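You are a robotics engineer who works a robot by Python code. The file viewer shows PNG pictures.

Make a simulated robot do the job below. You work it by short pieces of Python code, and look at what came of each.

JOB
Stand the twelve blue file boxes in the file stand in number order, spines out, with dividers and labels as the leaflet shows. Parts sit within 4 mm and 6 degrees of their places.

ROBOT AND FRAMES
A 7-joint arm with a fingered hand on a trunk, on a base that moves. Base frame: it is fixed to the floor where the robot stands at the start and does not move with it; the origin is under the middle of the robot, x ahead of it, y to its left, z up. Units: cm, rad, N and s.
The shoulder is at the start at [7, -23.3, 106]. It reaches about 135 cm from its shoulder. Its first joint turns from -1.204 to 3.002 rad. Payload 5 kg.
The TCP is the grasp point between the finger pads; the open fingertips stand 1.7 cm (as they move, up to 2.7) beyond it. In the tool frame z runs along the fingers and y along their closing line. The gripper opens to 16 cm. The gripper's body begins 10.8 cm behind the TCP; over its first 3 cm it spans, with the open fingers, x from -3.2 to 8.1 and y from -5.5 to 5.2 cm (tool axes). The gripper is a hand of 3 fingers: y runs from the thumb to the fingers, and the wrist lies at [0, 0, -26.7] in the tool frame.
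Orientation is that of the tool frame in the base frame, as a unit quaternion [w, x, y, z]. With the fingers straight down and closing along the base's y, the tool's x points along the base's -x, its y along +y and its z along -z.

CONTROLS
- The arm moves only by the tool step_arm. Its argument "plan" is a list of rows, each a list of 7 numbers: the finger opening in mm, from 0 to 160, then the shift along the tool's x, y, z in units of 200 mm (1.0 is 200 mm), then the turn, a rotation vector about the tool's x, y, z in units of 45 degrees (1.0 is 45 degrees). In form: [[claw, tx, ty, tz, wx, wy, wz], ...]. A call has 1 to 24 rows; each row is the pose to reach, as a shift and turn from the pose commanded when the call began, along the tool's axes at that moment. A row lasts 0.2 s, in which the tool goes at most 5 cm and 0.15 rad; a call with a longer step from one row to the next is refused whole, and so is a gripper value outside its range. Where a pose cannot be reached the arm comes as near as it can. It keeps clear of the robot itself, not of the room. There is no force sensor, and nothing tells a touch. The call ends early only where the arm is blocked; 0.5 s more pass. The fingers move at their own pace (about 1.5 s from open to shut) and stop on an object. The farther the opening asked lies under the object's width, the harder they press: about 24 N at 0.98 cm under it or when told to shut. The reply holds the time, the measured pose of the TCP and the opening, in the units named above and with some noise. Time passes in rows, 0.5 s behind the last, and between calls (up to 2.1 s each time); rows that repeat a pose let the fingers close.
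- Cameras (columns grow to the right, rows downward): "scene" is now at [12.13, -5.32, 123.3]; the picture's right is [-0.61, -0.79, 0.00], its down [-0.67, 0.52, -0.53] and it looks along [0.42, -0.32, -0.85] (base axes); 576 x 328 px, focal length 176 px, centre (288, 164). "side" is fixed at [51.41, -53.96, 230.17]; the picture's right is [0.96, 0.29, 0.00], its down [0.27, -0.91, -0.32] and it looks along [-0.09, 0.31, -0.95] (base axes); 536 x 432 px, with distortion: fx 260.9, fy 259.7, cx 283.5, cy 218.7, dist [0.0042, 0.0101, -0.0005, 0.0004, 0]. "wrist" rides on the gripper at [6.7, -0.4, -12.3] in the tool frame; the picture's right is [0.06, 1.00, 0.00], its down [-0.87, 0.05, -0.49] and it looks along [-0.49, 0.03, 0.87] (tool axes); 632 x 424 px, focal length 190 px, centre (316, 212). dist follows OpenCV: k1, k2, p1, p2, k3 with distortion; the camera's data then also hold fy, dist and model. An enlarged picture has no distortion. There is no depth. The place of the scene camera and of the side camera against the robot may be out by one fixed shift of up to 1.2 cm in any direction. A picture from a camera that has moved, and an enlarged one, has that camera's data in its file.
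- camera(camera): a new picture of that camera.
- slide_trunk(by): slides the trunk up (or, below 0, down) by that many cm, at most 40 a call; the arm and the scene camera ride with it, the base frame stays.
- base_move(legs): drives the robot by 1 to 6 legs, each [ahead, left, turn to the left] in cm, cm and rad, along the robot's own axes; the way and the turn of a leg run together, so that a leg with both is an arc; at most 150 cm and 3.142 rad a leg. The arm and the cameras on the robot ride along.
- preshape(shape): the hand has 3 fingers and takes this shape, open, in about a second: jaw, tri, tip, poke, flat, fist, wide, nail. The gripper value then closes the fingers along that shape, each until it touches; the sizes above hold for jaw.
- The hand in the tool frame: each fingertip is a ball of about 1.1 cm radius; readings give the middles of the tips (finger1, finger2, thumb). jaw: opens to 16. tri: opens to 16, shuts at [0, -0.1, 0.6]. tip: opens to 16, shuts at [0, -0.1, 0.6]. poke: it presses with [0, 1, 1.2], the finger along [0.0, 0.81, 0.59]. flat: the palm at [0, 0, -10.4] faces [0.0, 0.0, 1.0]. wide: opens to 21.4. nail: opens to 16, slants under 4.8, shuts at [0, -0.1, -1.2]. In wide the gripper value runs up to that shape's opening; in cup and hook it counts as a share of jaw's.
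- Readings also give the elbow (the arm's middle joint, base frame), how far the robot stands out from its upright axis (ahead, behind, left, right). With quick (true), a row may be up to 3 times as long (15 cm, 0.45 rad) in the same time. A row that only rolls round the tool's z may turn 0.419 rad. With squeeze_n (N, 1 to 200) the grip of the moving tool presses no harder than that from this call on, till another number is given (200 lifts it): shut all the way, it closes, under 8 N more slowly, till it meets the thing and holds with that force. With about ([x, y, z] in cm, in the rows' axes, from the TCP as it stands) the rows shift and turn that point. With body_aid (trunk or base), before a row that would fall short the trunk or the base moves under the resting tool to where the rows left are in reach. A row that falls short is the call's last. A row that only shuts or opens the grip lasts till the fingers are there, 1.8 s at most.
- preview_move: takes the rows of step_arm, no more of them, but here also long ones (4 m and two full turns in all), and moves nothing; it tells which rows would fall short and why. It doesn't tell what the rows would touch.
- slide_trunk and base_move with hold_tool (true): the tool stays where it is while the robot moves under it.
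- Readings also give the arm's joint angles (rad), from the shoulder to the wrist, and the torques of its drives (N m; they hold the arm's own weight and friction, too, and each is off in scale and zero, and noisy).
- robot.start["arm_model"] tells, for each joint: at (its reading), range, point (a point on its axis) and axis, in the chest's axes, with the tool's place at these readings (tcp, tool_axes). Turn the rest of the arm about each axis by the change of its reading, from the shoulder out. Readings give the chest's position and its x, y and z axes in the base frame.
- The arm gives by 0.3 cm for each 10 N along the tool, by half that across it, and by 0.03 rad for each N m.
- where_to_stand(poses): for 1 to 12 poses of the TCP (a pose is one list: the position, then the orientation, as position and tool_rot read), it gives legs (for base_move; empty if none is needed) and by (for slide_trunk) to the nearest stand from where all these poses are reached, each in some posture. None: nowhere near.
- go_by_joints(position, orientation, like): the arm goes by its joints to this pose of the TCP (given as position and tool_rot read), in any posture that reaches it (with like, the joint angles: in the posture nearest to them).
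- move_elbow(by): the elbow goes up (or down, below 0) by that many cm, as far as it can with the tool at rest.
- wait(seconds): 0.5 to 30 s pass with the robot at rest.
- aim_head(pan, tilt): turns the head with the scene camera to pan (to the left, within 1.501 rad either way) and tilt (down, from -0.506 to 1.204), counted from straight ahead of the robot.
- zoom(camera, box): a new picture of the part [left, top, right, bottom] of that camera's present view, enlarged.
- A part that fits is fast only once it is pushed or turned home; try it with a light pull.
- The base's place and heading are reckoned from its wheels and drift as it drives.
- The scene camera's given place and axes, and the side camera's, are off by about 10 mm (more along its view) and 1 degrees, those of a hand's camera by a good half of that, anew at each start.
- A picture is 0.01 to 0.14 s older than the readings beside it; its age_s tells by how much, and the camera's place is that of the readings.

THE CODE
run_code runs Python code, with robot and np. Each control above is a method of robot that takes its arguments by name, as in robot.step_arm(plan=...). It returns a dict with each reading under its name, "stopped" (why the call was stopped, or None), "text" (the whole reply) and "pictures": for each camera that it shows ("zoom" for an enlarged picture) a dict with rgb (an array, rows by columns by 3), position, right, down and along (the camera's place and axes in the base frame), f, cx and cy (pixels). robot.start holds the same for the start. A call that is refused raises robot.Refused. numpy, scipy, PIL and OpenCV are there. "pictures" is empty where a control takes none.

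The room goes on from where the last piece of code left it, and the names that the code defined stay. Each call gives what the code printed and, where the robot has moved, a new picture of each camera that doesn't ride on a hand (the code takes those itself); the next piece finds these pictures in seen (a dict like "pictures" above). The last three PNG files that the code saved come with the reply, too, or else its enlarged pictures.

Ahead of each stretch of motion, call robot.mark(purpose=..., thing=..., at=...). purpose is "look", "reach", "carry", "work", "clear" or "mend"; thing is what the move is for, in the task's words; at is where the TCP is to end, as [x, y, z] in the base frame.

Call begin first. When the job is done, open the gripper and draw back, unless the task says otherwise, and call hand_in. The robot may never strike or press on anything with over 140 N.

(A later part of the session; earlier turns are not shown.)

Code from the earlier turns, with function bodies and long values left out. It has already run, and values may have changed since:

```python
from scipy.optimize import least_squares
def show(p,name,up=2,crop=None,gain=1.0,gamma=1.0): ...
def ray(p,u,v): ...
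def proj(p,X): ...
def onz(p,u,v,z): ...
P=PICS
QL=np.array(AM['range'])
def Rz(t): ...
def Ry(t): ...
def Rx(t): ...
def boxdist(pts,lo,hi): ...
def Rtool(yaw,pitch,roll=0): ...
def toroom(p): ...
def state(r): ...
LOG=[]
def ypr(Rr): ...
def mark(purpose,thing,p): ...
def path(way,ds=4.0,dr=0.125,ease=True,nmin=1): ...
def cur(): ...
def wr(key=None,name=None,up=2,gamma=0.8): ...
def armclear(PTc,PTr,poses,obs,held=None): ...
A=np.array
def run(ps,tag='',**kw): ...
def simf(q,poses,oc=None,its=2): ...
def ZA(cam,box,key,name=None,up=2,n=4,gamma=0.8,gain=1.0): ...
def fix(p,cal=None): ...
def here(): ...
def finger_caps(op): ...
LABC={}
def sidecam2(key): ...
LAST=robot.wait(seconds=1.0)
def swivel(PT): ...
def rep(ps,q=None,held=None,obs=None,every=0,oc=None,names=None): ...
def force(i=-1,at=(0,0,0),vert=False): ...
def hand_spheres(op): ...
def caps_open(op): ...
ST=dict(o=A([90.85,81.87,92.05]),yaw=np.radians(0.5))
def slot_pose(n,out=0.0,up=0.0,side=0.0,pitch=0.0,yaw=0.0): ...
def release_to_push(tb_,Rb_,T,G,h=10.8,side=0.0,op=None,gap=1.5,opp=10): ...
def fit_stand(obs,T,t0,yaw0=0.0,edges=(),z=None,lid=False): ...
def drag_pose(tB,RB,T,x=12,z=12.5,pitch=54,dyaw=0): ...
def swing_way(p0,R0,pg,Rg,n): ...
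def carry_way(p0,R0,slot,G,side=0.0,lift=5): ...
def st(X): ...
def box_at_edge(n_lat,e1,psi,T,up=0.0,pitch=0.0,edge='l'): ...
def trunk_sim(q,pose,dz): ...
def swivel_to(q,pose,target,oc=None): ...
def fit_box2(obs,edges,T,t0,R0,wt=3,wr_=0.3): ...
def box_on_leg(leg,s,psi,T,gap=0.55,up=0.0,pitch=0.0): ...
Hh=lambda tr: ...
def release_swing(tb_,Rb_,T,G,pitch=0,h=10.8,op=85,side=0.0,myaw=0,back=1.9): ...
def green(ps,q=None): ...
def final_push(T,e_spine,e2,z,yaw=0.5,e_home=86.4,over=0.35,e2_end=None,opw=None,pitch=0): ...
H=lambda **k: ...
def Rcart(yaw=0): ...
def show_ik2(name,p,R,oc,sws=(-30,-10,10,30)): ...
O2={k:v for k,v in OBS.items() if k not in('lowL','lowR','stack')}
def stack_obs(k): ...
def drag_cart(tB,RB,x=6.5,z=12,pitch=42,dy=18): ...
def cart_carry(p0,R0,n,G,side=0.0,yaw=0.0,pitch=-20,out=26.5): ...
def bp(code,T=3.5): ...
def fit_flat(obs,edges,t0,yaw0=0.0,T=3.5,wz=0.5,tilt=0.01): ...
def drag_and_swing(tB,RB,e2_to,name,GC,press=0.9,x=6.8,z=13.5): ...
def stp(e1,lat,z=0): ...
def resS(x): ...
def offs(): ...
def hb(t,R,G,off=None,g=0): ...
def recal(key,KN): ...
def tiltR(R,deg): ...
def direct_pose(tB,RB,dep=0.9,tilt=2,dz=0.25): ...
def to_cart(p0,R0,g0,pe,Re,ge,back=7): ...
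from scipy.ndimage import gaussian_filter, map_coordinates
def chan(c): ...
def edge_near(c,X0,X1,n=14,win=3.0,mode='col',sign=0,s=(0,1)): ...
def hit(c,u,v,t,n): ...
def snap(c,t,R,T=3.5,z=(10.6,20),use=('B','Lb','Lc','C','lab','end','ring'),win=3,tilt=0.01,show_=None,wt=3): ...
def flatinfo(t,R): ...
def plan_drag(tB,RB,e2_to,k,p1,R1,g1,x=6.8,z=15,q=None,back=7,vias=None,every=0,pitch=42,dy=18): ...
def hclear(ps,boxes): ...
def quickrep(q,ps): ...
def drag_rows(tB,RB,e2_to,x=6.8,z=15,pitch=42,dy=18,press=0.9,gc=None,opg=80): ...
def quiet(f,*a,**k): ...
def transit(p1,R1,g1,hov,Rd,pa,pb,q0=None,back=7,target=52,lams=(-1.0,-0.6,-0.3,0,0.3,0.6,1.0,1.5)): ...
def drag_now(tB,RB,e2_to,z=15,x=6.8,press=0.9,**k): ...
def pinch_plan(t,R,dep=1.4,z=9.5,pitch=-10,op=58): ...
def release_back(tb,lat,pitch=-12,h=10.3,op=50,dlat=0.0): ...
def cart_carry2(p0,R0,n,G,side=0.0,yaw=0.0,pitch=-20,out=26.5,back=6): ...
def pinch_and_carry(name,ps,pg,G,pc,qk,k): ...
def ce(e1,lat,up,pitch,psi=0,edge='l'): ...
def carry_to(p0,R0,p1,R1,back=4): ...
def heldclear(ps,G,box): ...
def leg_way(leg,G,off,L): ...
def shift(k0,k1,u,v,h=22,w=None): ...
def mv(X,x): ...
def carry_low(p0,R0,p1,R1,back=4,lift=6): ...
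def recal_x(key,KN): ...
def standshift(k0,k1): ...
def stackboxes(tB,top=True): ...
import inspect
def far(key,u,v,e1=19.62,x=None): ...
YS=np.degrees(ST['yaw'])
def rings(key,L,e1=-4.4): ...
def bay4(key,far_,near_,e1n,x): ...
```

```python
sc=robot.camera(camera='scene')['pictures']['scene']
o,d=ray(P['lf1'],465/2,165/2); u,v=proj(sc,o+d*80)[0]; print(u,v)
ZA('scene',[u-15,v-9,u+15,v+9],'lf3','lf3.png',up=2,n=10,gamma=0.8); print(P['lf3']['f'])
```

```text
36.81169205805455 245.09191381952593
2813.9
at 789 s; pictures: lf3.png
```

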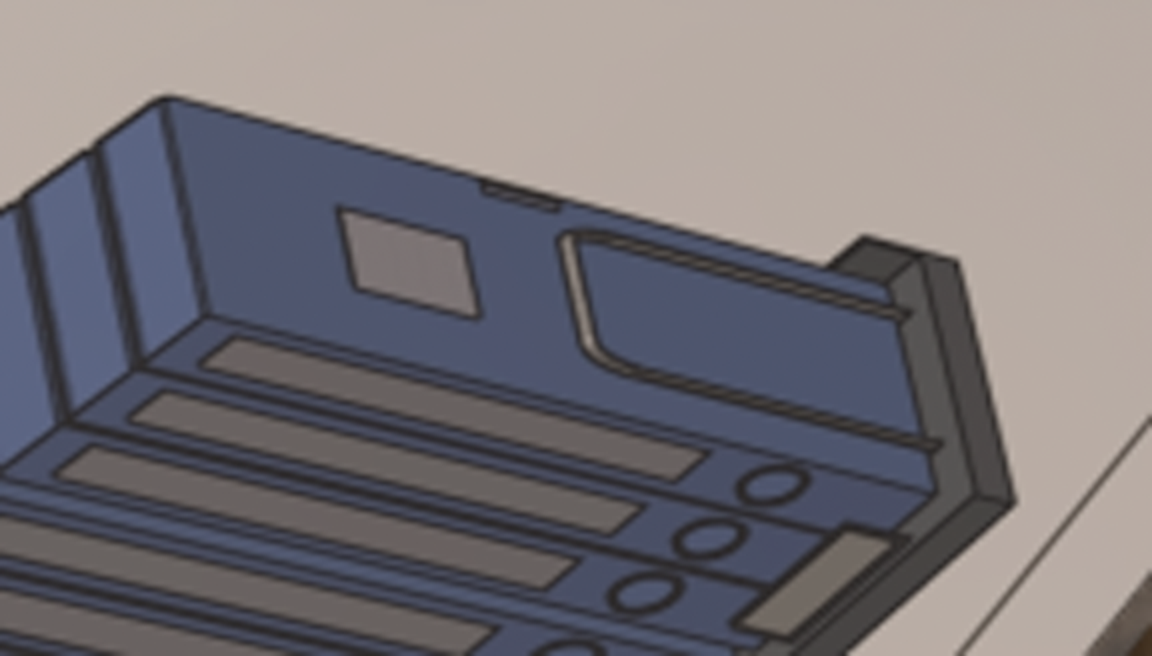

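```python
KD=[((-4.4,53.5,31.8),(208,315)),((19.6,53.5,31.8),(163,98)),((-4.4,53.5,0),(936,490)),((19.6,53.5,0),(886,284)),((-4.4,49.875,31.8),(140,368)),((-4.4,46.125,31.8),(66,421)),((19.6,49.875,31.8),(93,148)),((19.6,46.125,31.8),(22,202))]
RG=[(51.75,(773,484)),(48,(711,539)),(44.25,(645,594))]
def pj(x,X):
    X=np.atleast_2d(A(X,float)-A([7,50,15]))/10; M=x[:8].reshape(2,4); h=1+X@x[8:11]
    return (np.c_[X,np.ones(len(X))]@M.T)/h[:,None]
def res(x): return np.r_[np.concatenate([pj(x,X)[0]-A(u) for X,u in KD]),np.concatenate([pj(x,(-4.4,l,x[11]))[0]-A(u) for l,u in RG]),x[8:11]/0.03]
o=least_squares(res,np.r_[0,100,-200,500,-100,-100,-50,300,0,0,0,6.]); xd=o.x; print(o.fun.round(1),xd[8:])
def inv(u,v,lat=None,e1=None):
    f=(lambda y:(y[0],lat,y[1])) if lat is not None else (lambda y:(e1,y[0],y[1]))
    return A(f(least_squares(lambda y:pj(xd,f(y))[0]-A([u,v]),[5,5.]).x)).round(2)
im=np.asarray(P['lf3']['rgb']).mean(2)
for v in (260,280,300,320):
    uu=np.arange(540,620,0.5); pr=map_coordinates(im,[np.full_like(uu,v/2-0.5),uu/2-0.5],order=3)
    mins=[uu[i] for i in range(2,len(uu)-2) if pr[i]<pr[i-1] and pr[i]<=pr[i+1] and pr[i]<62]
    print(v,mins,[inv(u,v,54) for u in mins], inv(np.mean(mins),v,54))
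print('feet',inv(938,446,54),inv(908,315,54))
print('label',[inv(u,v,e1=-6.6) for u,v in [(849,526),(738,626),(900,540),(790,640)]])
print('tray',[inv(u,v,55.5) for u,v in [(975,492),(1014,503),(921,256),(958,262)]])
```

```text
[ 0.2 -0.8 -0.3  0.4 -0.3  1.2  0.1 -0.4 -0.7 -1.   0.5  1.6  0.9  0.6 -0.6 -0.5  0.7 -0.  -0.8 -0.7  0.4 -0.3  0.1  0.9 -0.5] [ 0.    0.03 -0.01  6.03]
260 [np.float64(561.5), np.float64(579.5)] [array([11.29, 54.  , 15.74]), array([11.84, 54.  , 14.9 ])] [11.56 54.   15.32]
280 [np.float64(566.5), np.float64(584.5)] [array([ 9.03, 54.  , 15.72]), array([ 9.57, 54.  , 14.88])] [ 9.3 54.  15.3]
300 [np.float64(570.5), np.float64(589.0)] [array([ 6.74, 54.  , 15.74]), array([ 7.3 , 54.  , 14.88])] [ 7.02 54.   15.31]
320 [np.float64(574.0), np.float64(594.0)] [array([ 4.44, 54.  , 15.79]), array([ 5.04, 54.  , 14.86])] [ 4.74 54.   15.32]
feet [ 0.09 54.   -0.16] [15.3  54.   -0.23]
label [array([-6.6 , 51.44,  2.62]), array([-6.6 , 44.67,  2.49]), array([-6.6 , 51.35,  0.24]), array([-6.6 , 44.57,  0.12])]
tray [array([-7.74, 55.5 , -0.01]), array([-7.92, 55.5 , -1.79]), array([19.76, 55.5 , -0.14]), array([20.21, 55.5 , -1.91])]
at 789 s; pictures: none, as the robot has not moved
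```

```python
for i in (47,48,49,50,51): print(LOG[i][0],LOG[i][1]['shape'],LOG[i][1]['opening'],LOG[i][1]['fingertips'])
seenop={}
for tag,r in LOG:
    if r['shape']=='jaw' and r['opening']>4: seenop[round(r['opening'])]=(r['opening'],r['fingertips'])
for k in sorted(seenop): print(seenop[k])
print(O2['postL'],O2['braceL'],O2['postR'],O2['tape'],O2['low'],O2['desk'],O2['pillar'])
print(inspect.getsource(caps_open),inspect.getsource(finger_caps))
ZA('side',[215,285,285,350],'sdl','sdl.png',up=2,n=6)
for k in ['W7rack','M1']: show(P[k],k+'_r.png',2,gamma=0.8)
```

```text
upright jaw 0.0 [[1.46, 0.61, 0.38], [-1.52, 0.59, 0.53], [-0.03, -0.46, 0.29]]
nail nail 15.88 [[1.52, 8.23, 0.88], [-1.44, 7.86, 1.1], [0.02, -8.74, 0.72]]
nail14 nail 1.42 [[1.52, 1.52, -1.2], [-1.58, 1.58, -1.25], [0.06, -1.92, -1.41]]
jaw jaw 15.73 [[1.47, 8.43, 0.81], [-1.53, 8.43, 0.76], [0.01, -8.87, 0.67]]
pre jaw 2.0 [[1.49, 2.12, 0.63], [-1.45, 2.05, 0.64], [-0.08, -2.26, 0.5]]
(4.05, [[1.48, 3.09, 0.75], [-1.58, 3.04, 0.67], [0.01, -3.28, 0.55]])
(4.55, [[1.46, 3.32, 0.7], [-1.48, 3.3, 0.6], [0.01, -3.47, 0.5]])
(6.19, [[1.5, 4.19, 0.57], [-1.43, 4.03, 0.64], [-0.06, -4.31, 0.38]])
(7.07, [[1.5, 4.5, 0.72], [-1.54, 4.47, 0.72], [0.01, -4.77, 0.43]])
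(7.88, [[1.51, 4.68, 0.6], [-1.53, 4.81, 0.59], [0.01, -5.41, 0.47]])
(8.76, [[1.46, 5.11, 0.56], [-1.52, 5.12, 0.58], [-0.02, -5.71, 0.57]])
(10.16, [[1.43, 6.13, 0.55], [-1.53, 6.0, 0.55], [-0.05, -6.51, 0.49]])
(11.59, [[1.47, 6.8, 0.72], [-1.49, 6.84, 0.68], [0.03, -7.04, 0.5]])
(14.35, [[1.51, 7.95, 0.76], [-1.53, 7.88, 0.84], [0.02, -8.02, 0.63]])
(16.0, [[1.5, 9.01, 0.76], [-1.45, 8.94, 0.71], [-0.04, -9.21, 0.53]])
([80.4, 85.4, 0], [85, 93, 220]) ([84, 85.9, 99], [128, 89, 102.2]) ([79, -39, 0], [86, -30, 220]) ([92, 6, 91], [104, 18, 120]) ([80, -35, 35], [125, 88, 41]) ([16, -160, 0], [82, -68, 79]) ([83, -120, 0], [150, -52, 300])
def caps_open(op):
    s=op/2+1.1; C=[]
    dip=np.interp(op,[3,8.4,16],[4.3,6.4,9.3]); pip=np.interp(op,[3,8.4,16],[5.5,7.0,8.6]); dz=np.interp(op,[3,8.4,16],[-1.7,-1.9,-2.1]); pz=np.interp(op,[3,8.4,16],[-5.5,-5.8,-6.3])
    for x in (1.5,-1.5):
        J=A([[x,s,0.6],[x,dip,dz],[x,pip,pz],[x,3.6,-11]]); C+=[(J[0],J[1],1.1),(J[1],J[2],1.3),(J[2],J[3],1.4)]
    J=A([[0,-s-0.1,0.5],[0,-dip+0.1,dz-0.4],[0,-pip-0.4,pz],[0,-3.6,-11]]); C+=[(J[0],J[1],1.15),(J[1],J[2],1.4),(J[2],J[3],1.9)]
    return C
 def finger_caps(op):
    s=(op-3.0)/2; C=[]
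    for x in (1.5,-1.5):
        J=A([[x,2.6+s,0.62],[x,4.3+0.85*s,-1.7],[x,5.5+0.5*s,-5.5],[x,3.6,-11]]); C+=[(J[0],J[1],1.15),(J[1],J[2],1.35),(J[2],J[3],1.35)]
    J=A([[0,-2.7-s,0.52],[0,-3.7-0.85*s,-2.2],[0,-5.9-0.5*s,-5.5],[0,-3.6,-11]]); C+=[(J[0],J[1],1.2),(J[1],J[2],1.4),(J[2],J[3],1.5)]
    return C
at 789 s; pictures: sdl.png, W7rack_r.png, M1_r.png
```

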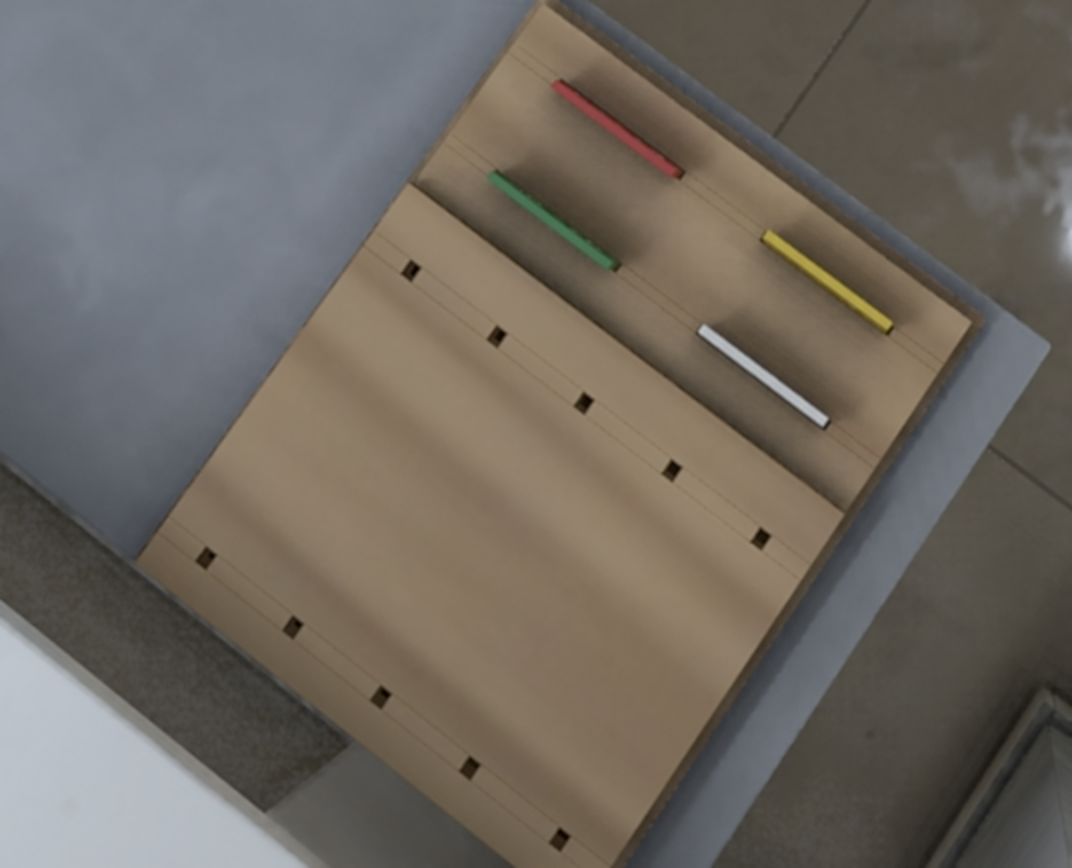

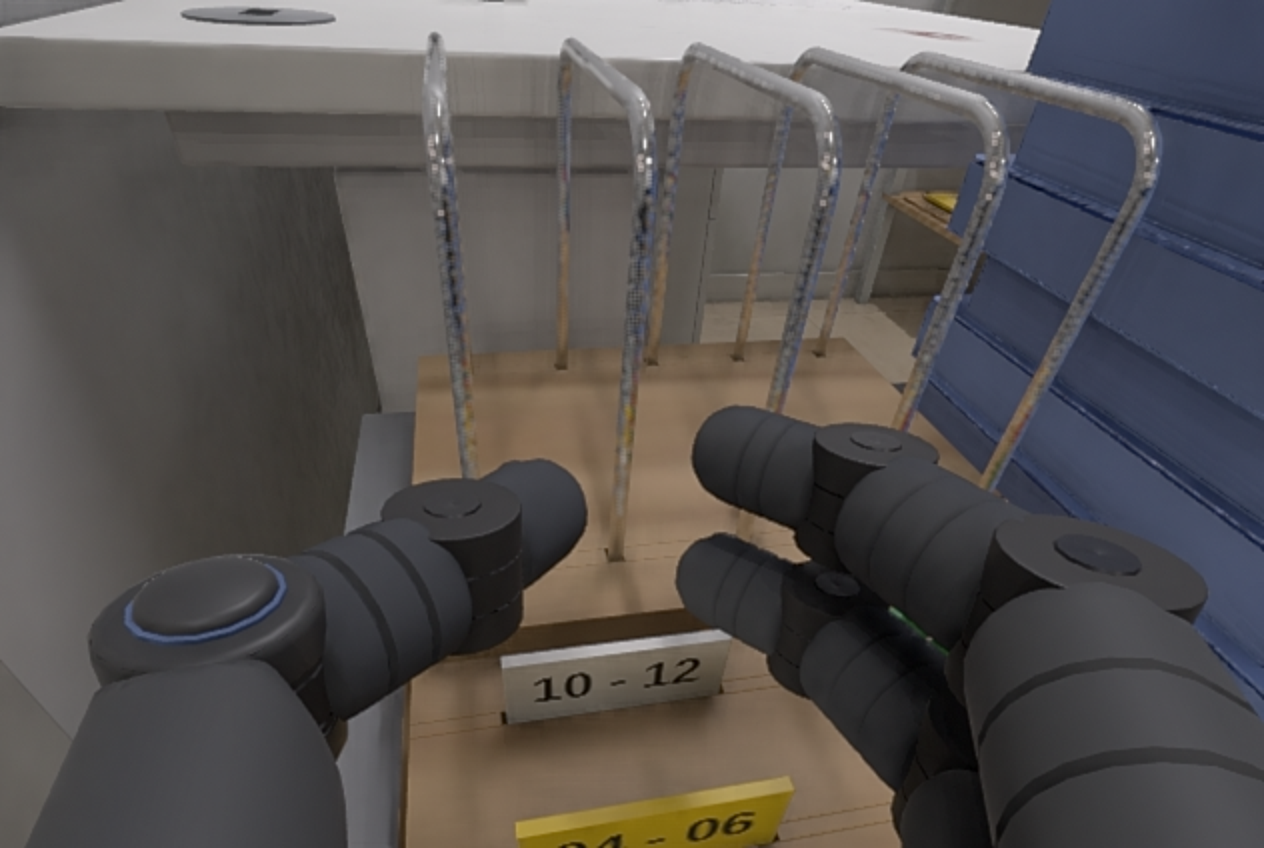

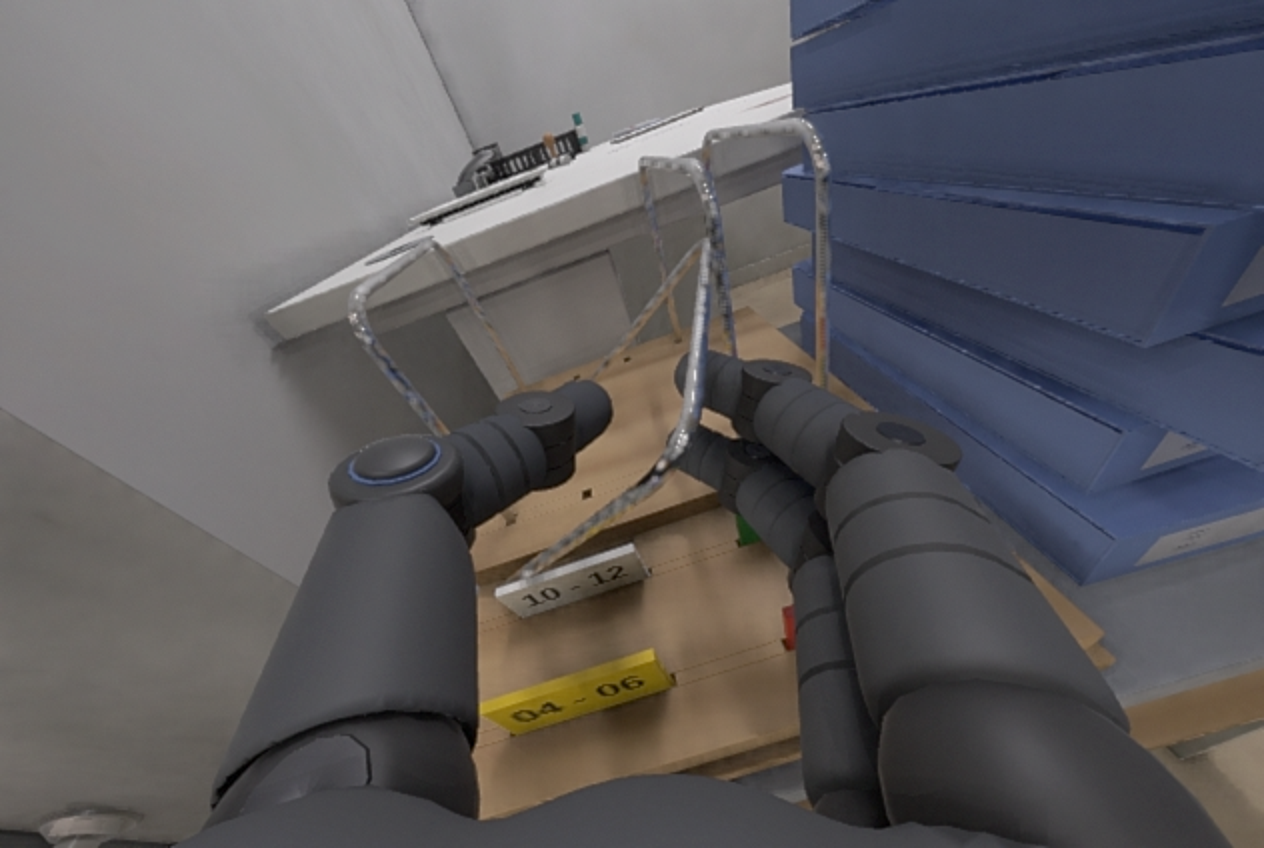

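```python
def sclear(ps,boxes):
    out=[]
    for g,p,R in ps:
        X,rr=hand_spheres(g/10); X=(p+X@R.T-ST['o'])@Rz(ST['yaw']); X[:,1]*=-1
        out.append(min(float((boxdist(X,*b)-rr).min()) for b in boxes))
    return A(out).round(2)
SBOX=([-4.4,0.8,0],[19.6,53.3,32]); STRAY=([-7.85,-1.5,-2],[21,55.5,0]); SD5=([-0.27,54.0,0],[15.3,55.0,15.6])
def Rs(yaw,pitch,roll=0): return Rtool(YS+yaw,pitch,roll)
Rd=Rs(25,-5); tipf=A([0,7.08,0.68])
def tcp5(e1,lat,z=10): return stp(e1,lat,z)-Rd@tipf
g0,p0,R0=here(); pp=p0+Rz(ST['yaw'])@A([0.15,0,0])
way=[(0,pp,R0),(25,stp(-9.0,51.0,5.0),Rs(5,-12)),(95,stp(-8.5,51.2,8.5),Rs(18,-7)),(120,tcp5(-2.6,57.3),Rd),(120,tcp5(-0.25,56.5),Rd)]
ps=[(0,pp,R0)]*2+path(way,ds=1.6,dr=0.07)
pq=path([way[-1],(120,tcp5(-0.25,55.25),Rd)],ds=0.3)
print(sclear(ps+pq,[SBOX])); print(sclear(ps+pq,[SD5])); print(sclear(ps+pq,[STRAY])); print(hclear(ps+pq,[O2['tape']]).round(1)); print([round(g) for g,p,R in ps])
for k in ['b9','b12']: O2.pop(k,None)
O2['b10']=([87.0,28.5,92],[111.5,82,124])
rep(ps+pq,obs=O2)
```

```text
[-0.31 -0.31  0.37  1.69  2.28  2.21  2.19  2.35  2.48  2.73  2.54  1.44  0.9   0.9   0.9   0.9   0.9   0.9   0.85]
[ 4.01  4.01  4.65  5.91  6.42  6.15  5.65  5.07  4.26  2.83  1.58  0.7   0.4   0.26 -0.   -0.27 -0.53 -0.75 -0.85]
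[0.11 0.11 0.53 1.54 2.63 3.44 4.44 5.51 6.55 7.4  7.56 7.36 7.16 7.11 7.01 6.91 6.82 6.76 6.73]
[10.2 10.2 10.5 11.3 11.3 10.5  9.6  8.5  7.4  5.9  4.7  4.5  4.5  4.6  4.8  5.1  5.3  5.5  5.6]
[0, 0, 4, 14, 30, 49, 67, 86, 102, 113, 120, 120, 120]
rows 19 q [ 0.01  0.7   0.45  1.55 -0.17 -0.1   2.23] sw 39 marg 0.76 j7 err 0.00 body 13.0 green 41.1 arm 13.0 mid hand -2.0 b10 [11, 0]
at 789 s; pictures: none, as the robot has not moved
```

```python
mark('work','file box 12',pp); run(ps[:1],'home12'); print(st(cur()[0]),force(-1))
mark('reach','divider',ps[-1][1]); run(ps[2:],'tod5')
ph,Rh=cur(); print(st(ph),ypr(Rh),offs()[0],LAST['fingertips'],[st(ph+Rh@A(t)) for t in LAST['fingertips']])
wr('w112'); wr('w112','w112.png')
ZA('scene',[240,115,266,145],'zd5b','zd5b.png',up=2,gamma=0.7)
```

```text
home12 t 789.3 stop None room [85.71 30.02 95.79] ypr [  2.69 -15.2   -0.17] open 0.0 q [ 0.08  0.43  0.39  1.53  0.34 -0.03  1.85] el [11. 14. 82.] zc 131.96
   model [ 0.08  0.43  0.39  1.51  0.33 -0.03  1.86]
[ -6.36 -51.51   3.74] (array([-3.7, -0.6,  0.8]), array([2.7, 0.8, 0.8]), array([ 1. , -1. ,  1.4, -1.3, -0.4, -0.4,  0.1]))
tod5 t 792.0 stop None room [ 88.19  31.12 102.12] ypr [26.37 -4.95 -0.12] open 11.85 q [-0.01  0.7   0.47  1.56 -0.17 -0.1   2.24] el [16.  2. 90.] zc 132.09
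   model [-0.01  0.7   0.46  1.54 -0.17 -0.09  2.24]
[ -3.84 -50.49  10.07] [26.37 -4.95 -0.12] [-0.02  0.12 -0.13] [[1.58, 7.0, 0.73], [-1.43, 6.96, 0.67], [0.02, -7.16, 0.58]] [array([ -0.38, -56.6 ,  11.72]), array([ -0.21, -56.48,   8.72]), array([ -6.31, -43.74,  10.13])]
at 792 s; pictures: scene, side, w112.png, zd5b.png
```

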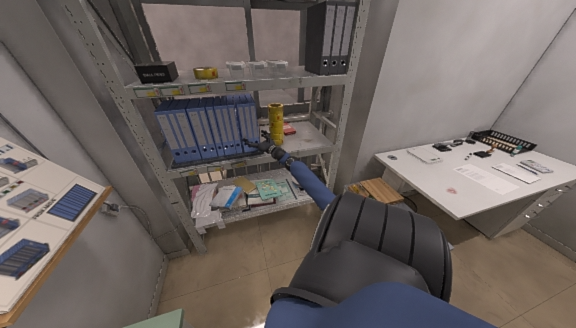

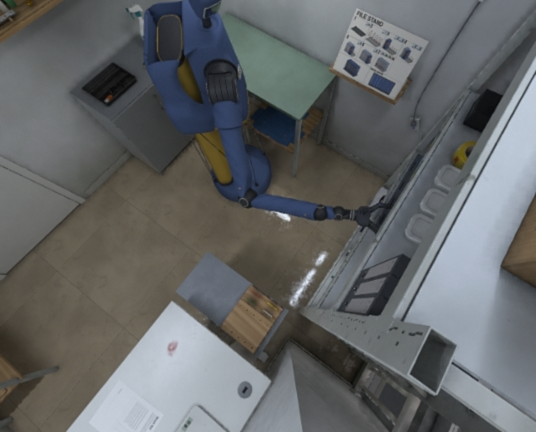

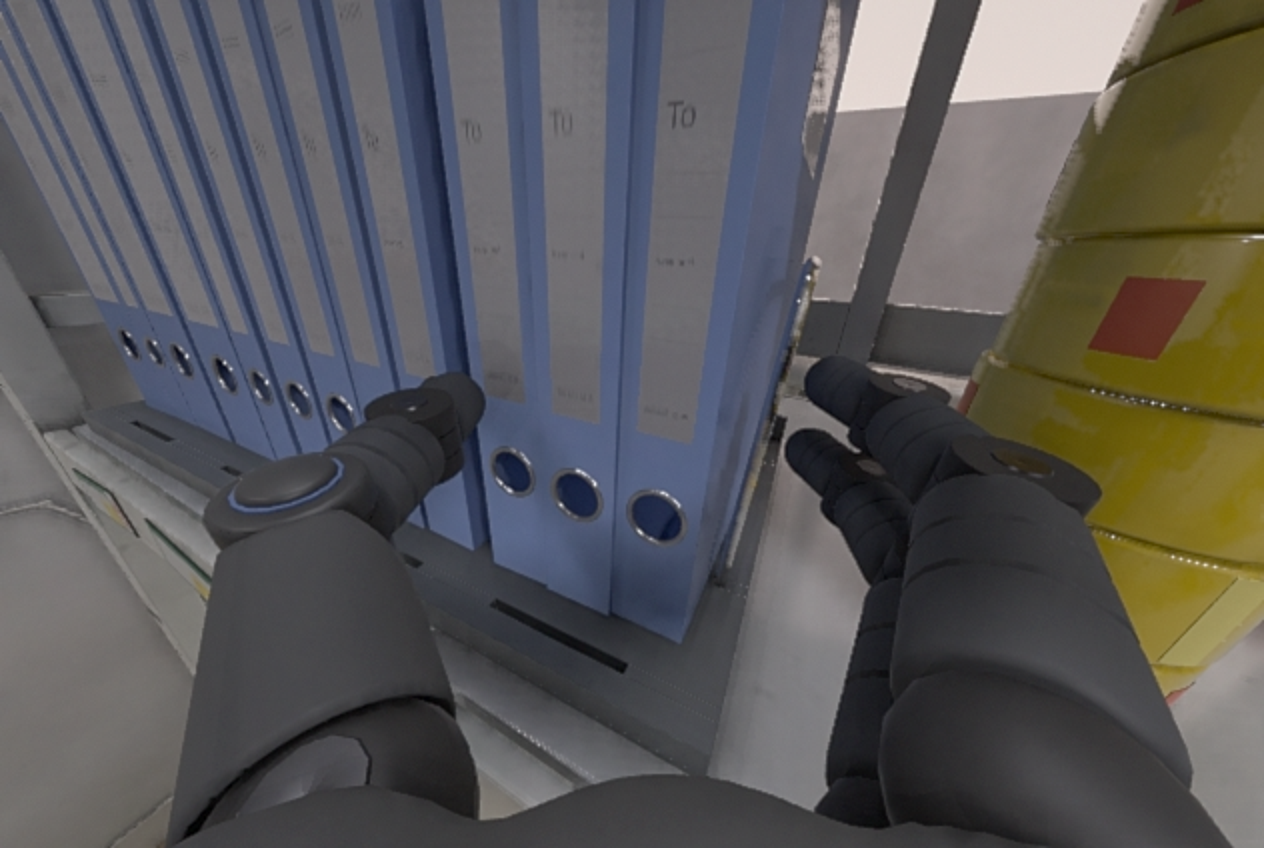

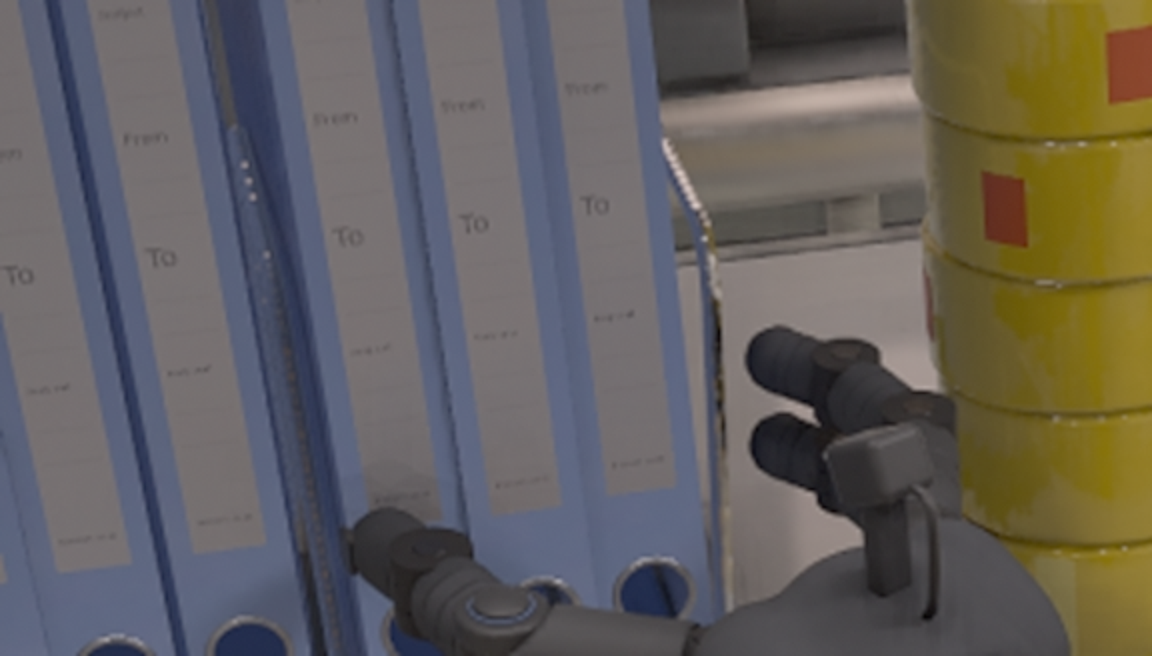

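```python
g0,p0,R0=here(); d=stp(0.1,-1.45,0)-stp(0,0,0)
mark('work','divider',p0+d); run(path([(g0,p0,R0),(g0,p0+d,R0)],ds=0.35),'d5push')
ph,Rh=cur(); print([st(ph+Rh@A(t)) for t in LAST['fingertips']])
wr('w113'); wr('w113','w113.png')
ZA('scene',[240,115,266,145],'zd5c','zd5c.png',up=2,gamma=0.7)
ZA('wrist',[220,240,380,340],'zw6','zw6.png',up=2,gamma=0.6)
```

```text
d5push t 793.6 stop None room [ 88.09  32.67 101.98] ypr [26.2  -4.95 -0.11] open 12.11 q [ 0.01  0.69  0.45  1.57 -0.16 -0.12  2.22] el [17.  2. 90.] zc 132.09
   model [ 0.01  0.69  0.44  1.55 -0.16 -0.1   2.23]
[array([ -0.32, -55.12,  11.52]), array([ -0.29, -55.21,   8.46]), array([ -6.35, -42.18,   9.99])]
at 794 s; pictures: scene, side, w113.png, zd5c.png, zw6.png
```

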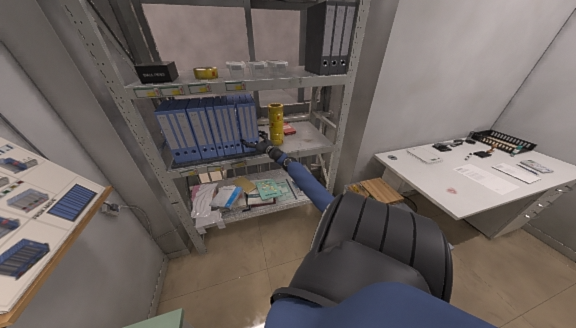

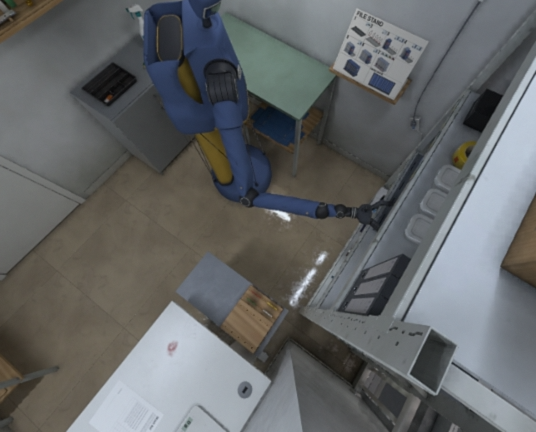

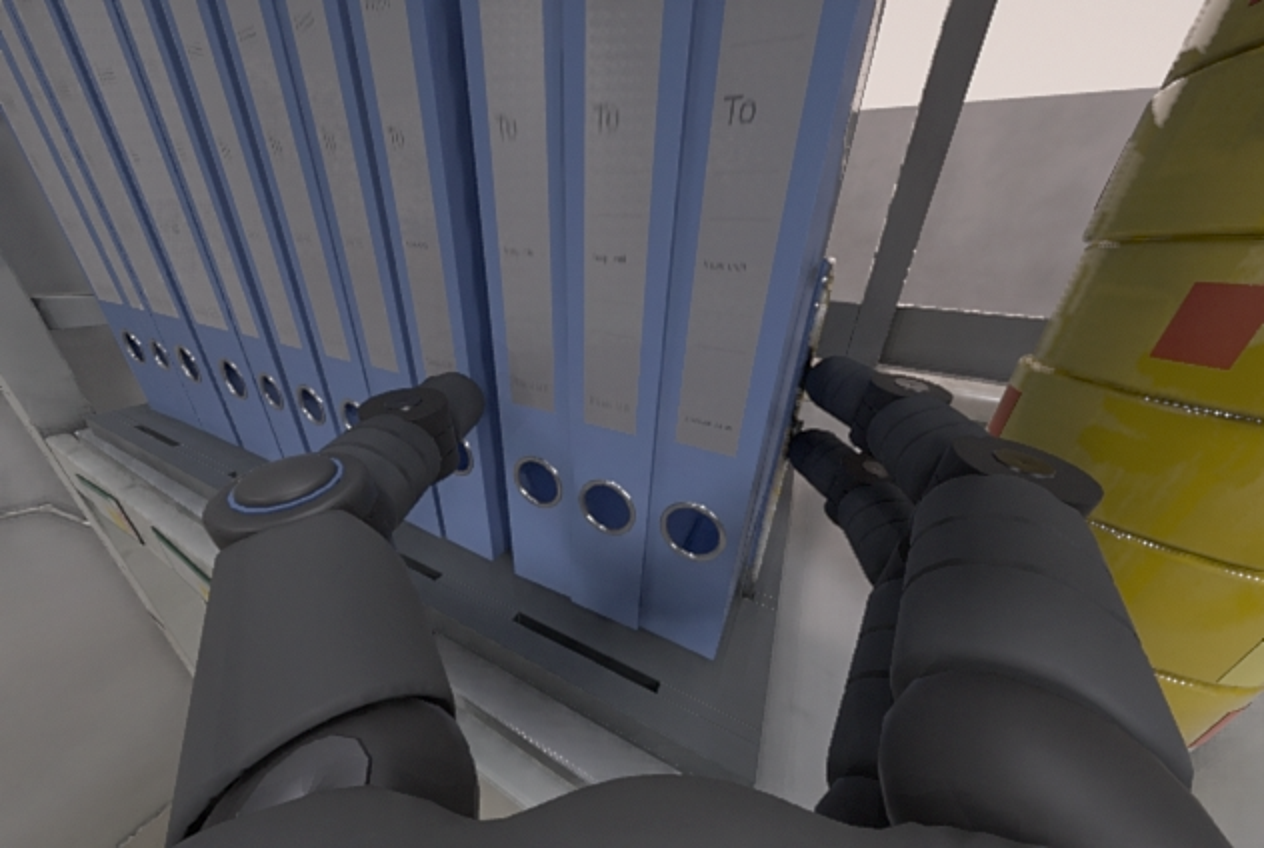

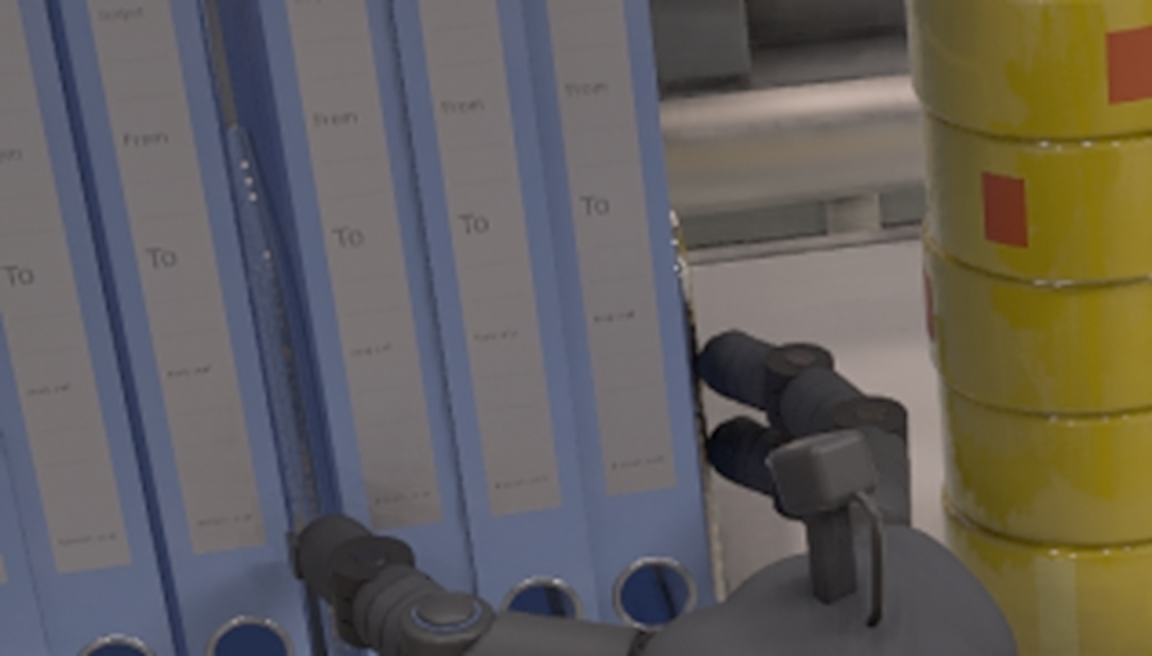

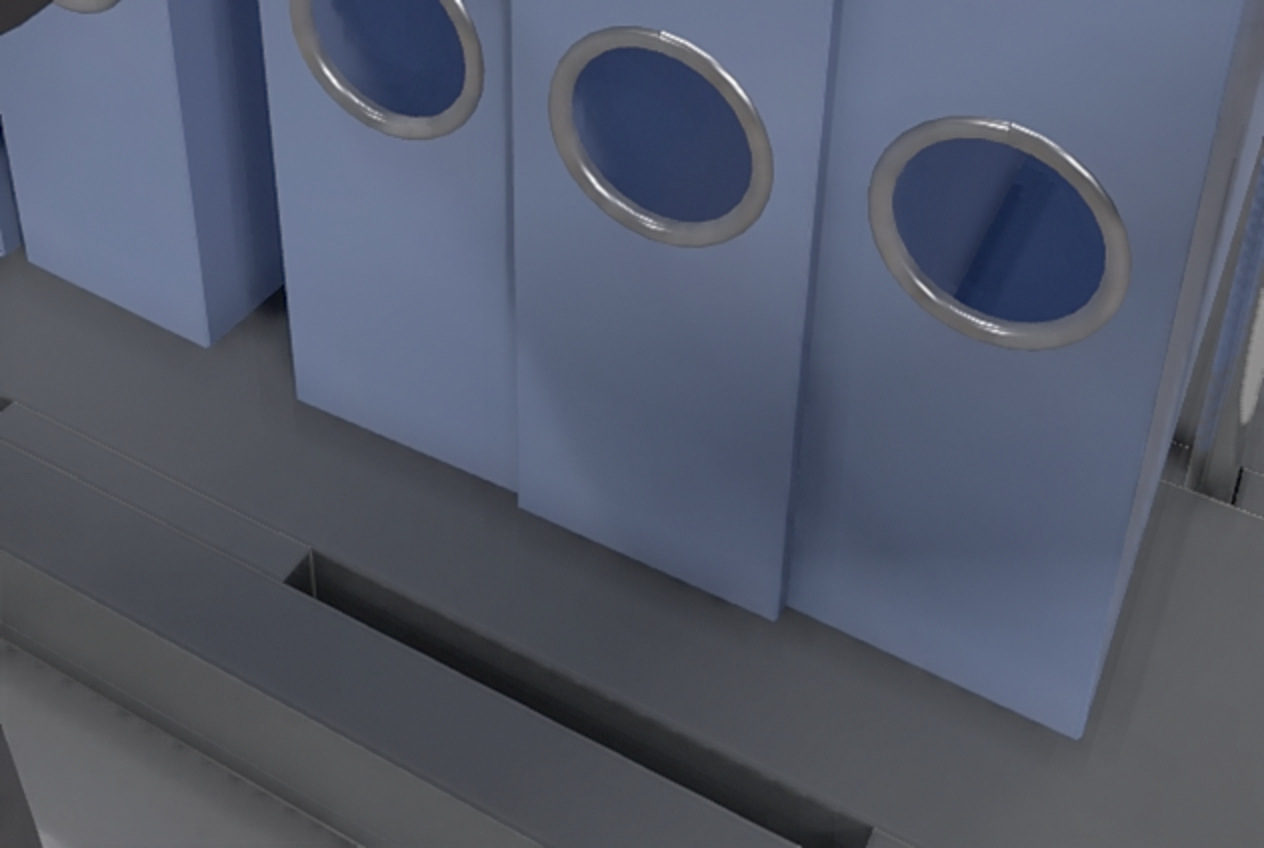

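```python
c=fix(P['zw6'])
for n,(u,v) in {'09L':(27,261),'09R':(207,346),'10L':(297,399),'10R':(517,493),'11L':(519,506),'11R':(777,619),'12L':(787,605),'12R':(1080,740),'slot back L':(313,550),'slot front L':(283,582),'slot back R':(873,828),'slot front':(803,847),'hole':(1233,504)}.items(): print(n,st(onz(c,u/2,v/2,92.05)))
ZA('wrist',[235,295,345,355],'zw7','zw7.png',up=2,gamma=0.55)
```

```text
09L [ -4.29 -37.76   0.  ]
09R [ -4.34 -41.18   0.  ]
10L [ -4.51 -42.86   0.  ]
10R [ -4.42 -46.22   0.  ]
11L [ -4.58 -46.35   0.  ]
11R [ -4.52 -49.8    0.  ]
12L [ -4.3  -49.83   0.  ]
12R [ -4.33 -53.29   0.  ]
slot back L [ -6.22 -44.55   0.  ]
slot front L [ -6.71 -44.53   0.  ]
slot back R [ -6.2  -51.62   0.  ]
slot front [ -6.69 -51.05   0.  ]
hole [ -0.36 -54.31   0.  ]
at 794 s; pictures: zw7.png
```

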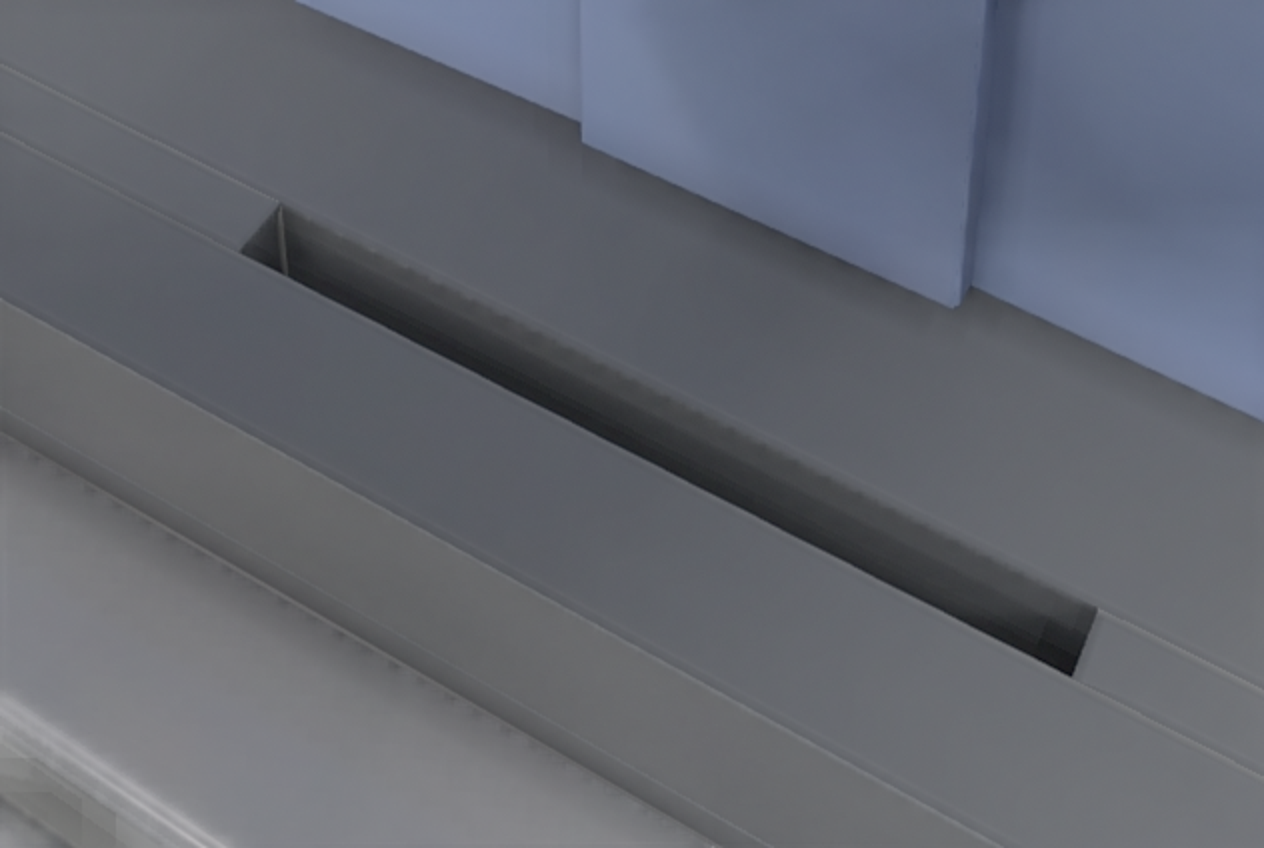

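```python
CT=A([0,-4.65,0.48]); CF=A([-1.5,4.45,0.65]); MID=(CT+CF)/2; UU=(CF-CT)/np.linalg.norm(CF-CT)
zz=A([0,0,1.])-UU[2]*UU; zz/=np.linalg.norm(zz); MREL=np.c_[zz,-UU,np.cross(zz,-UU)]   # pinch frame (fwd,left,up) in tool axes
def Rlab(yaw,pitch=8,roll=0): return Rz(np.radians(yaw))@Ry(np.radians(pitch))@Rx(np.radians(roll))@MREL.T
def labpose(c,yaw,pitch=8,roll=0,g=80):
    R=Rlab(yaw,pitch,roll); return (g,A(c,float)-R@MID,R)
print(ypr(Rlab(0,8)))
cs=sidecam2('sdl'); LB={}
for n,(a,b) in {'red':((556,84),(681,174)),'green':((491,175),(615,265)),'yellow':((766,235),(890,327)),'white':((701,328),(826,423))}.items():
    Xa,Xb=onz(cs,a[0]/2,a[1]/2,61.3),onz(cs,b[0]/2,b[1]/2,61.3); d=Xb-Xa
    LB[n]=((Xa+Xb)/2,np.degrees(np.arctan2(d[1],d[0]))-90); print(n,LB[n][0].round(2),LB[n][1].round(1),np.linalg.norm(d).round(2),((LABC[n][0]+LABC[n][1])/2).round(2))
LSL={'red':7.96,'yellow':22.99,'green':36.0,'white':48.05}
def to_rack(start,n,g=84,back=7):
    c,y=LB[n]; g0,p0,R0=start; f=Rz(np.radians(y))@A([1,0,0]); y0=ypr(R0)[0]
    hv=labpose(c-4.2*f+A([0,0,0.6]),y,g=g)
    mid=A([0.5*(p0[0]-back+hv[1][0])+4,0.45*p0[1]+0.55*hv[1][1]+3,0.45*p0[2]+0.55*hv[1][2]+5])
    return [start,(g0,p0+A([-back*0.55,-1.0,0.6]),R0),((g0+g)/2,p0+A([-back-1.5,-7,0.5]),Rlab(y0-9,8)),(g,mid,Rlab(-48,12)),(g,hv[1]+A([2.0,8,4.5]),Rlab(y+7,10)),hv]
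def to_stand(start,n,hz=5.5,e1=-7.6):
    g0,p0,R0=start; y0=ypr(R0)[0]; hv=labpose(stp(e1,LSL[n],hz),YS,g=g0); p1=hv[1]
    mid=A([0.5*(p1[0]-7+p0[0])+4,0.45*p1[1]+0.55*p0[1]+3,0.45*p1[2]+0.55*p0[2]+6])
    return [start,(g0,p0+A([0,0,2.2]),R0),(g0,p0+A([1.5,4,6.5]),Rlab(y0+4,8)),(g0,mid,Rlab(-48,8)),(g0,p1+A([-5.5,-7,0.8]),Rlab(-7,8)),hv]
OB2={k:O2[k] for k in ('green','gleg','cart','mid','postR','postL','low','desk')}
def trip(q,oc,verbose=True):
    cur_=(120,stp(-9,51,10),Rs(18,-5)); out=[]
    for n in ('red','yellow','green','white'):
        W=to_rack(cur_,n); gp=labpose(LB[n][0]-A([0,0,0.8]),LB[n][1],g=60)
        p1=path(W)+path([W[-1],gp]); W2=to_stand(gp,n); sp=labpose(stp(-6.45,LSL[n],1.7),YS,g=60); p2=path(W2)+path([W2[-1],sp])
        for ps_ in (p1,p2):
            Qs,Es,PTc,PTr=simf(q,ps_,oc); marg=np.minimum(Qs-QL[:,0],QL[:,1]-Qs); body,ca,ch=armclear(PTc,PTr,ps_,OB2); q=Qs[-1]
            if verbose: print(' ',n,len(ps_),q.round(2),'sw',int(swivel(PTr[-1])),'marg',marg.min().round(2),int(marg.min(0).argmin())+1,'err',Es.max().round(2),'body',round(body,1),'arm',round(ca[0],1),ca[1],'hand',round(ch[0],1),ch[1])
        cur_=(80,sp[1],sp[2])
for dz in (-10,-20,-30):
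    print('dz',dz); q,oc=trunk_sim(A(LAST['joint angles']),here(),dz); q=simf(q,path([here(),(120,stp(-9,51,10),Rs(18,-5))]),oc)[0][-1]; trip(q,oc)
```

```text
[-1.07  8.   -9.51]
red [ 50.45 -39.98  61.3 ] -88.3 7.16 [ 50.09 -39.96  61.3 ]
green [ 50.47 -44.93  61.3 ] -88.2 7.07 [ 50.07 -44.97  61.3 ]
yellow [ 62.33 -39.66  61.3 ] -89.0 7.0 [ 62.   -39.93  61.3 ]
white [ 62.38 -44.65  61.3 ] -89.4 7.05 [ 62.01 -44.71  61.3 ]
dz -10
  red 28 [-0.02  0.48  0.88  1.02  1.29 -0.41  1.66] sw 14 marg 0.01 5 err 0.04 body 12.8 arm 19.0 cart hand 3.0 cart
  red 37 [ 0.66  0.01  0.12  1.38  0.74 -0.46  1.04] sw -9 marg 0.11 5 err 0.01 body 4.4 arm 7.2 green hand 2.0 mid
  yellow 35 [0.37 0.64 1.07 0.55 1.15 0.03 1.65] sw -24 marg 0.25 5 err 0.01 body 4.0 arm 7.0 green hand 2.3 mid
  yellow 33 [ 0.51  0.11  0.24  1.6   0.6  -0.6   1.08] sw -5 marg 0.29 5 err 0.02 body 6.0 arm 15.4 mid hand 2.0 mid
  green 33 [ 0.07  0.47  1.13  0.98  1.1  -0.19  1.58] sw 0 marg 0.29 5 err 0.01 body 5.0 arm 14.5 cart hand 2.3 mid
  green 32 [ 0.38  0.23  0.36  1.72  0.43 -0.71  1.23] sw 1 marg 0.33 5 err 0.01 body 8.4 arm 15.5 cart hand 2.0 mid
  white 29 [0.41 0.78 1.08 0.28 1.11 0.1  1.77] sw -48 marg 0.25 4 err 0.01 body 7.7 arm 14.9 cart hand 2.1 mid
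  white 28 [ 0.25  0.36  0.48  1.77  0.21 -0.76  1.47] sw 10 marg 0.3 5 err 0.06 body 11.7 arm 15.5 mid hand 1.7 mid
dz -20
  red 28 [-0.91  1.12  0.2   1.35  0.91 -1.79  2.89] sw 109 marg 0.0 1 err 0.47 body 19.5 arm 16.3 cart hand 3.0 cart
  red 37 [-1.15  2.57  0.29  1.72  1.47 -1.81  2.53] sw 138 marg 0.0 1 err 0.54 body 17.4 arm 16.8 cart hand 2.0 mid
  yellow 35 [-0.33  1.09 -0.09  0.95  1.06 -1.61  2.54] sw 89 marg 0.0 1 err 0.49 body 17.3 arm 14.0 mid hand 2.3 mid
  yellow 33 [ 0.83  0.97 -0.89  1.66  0.67 -1.22  2.17] sw 67 marg 0.0 7 err 0.1 body 21.2 arm 15.5 mid hand 2.0 mid
  green 33 [ 1.61  1.9  -2.57  1.55  1.47 -2.01  2.51] sw 127 marg 0.0 3 err 0.43 body 21.5 arm 19.3 cart hand 2.3 mid
  green 32 [ 0.92  1.3  -1.08  1.79  0.21 -1.19  2.81] sw 86 marg 0.0 3 err 0.37 body 22.0 arm 17.9 mid hand 2.0 mid
  white 29 [-0.24  1.    0.07  0.79  1.13 -1.36  2.35] sw 72 marg 0.0 5 err 0.05 body 22.1 arm 14.8 cart hand 2.1 mid
  white 28 [ 0.06  1.29 -0.11  1.84  0.18 -1.04  2.64] sw 77 marg 0.0 1 err 0.07 body 22.4 arm 15.0 postR hand 1.7 mid
dz -30
  red 28 [-1.15  1.09  0.61  1.51  0.61 -1.84  3.  ] sw 103 marg 0.0 1 err 0.12 body 21.1 arm 16.1 cart hand 3.0 cart
  red 37 [-1.15  2.44  0.58  1.69  1.47 -1.78  2.22] sw 131 marg 0.0 1 err 0.46 body 17.2 arm 16.8 cart hand 2.0 mid
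  yellow 35 [-0.76  1.19  0.34  1.23  0.68 -1.75  2.84] sw 96 marg 0.0 1 err 0.41 body 17.2 arm 16.0 mid hand 2.3 mid
  yellow 33 [-1.15  2.28  0.55  1.74  1.47 -1.72  2.21] sw 121 marg 0.0 1 err 0.34 body 20.2 arm 15.1 mid hand 2.0 mid
  green 33 [ 1.97  2.07 -2.56  1.44  0.82 -1.75  2.83] sw 105 marg 0.0 1 err 0.38 body 20.6 arm 11.9 cart hand 2.3 mid
  green 32 [ 0.52  0.62  0.05  1.81  0.58 -1.11  1.44] sw 24 marg 0.0 5 err 0.26 body 16.4 arm 12.7 cart hand 2.0 mid
  white 29 [ 0.28  0.66  1.06  1.01  1.19 -0.24  1.29] sw -7 marg 0.05 5 err 0.46 body 13.7 arm 14.8 cart hand 2.1 mid
  white 28 [ 0.67  0.2   0.65  1.86  0.28 -1.03  0.91] sw -16 marg 0.24 5 err 0.02 body 10.0 arm 15.0 postR hand 1.7 mid
at 794 s; pictures: none, as the robot has not moved
```

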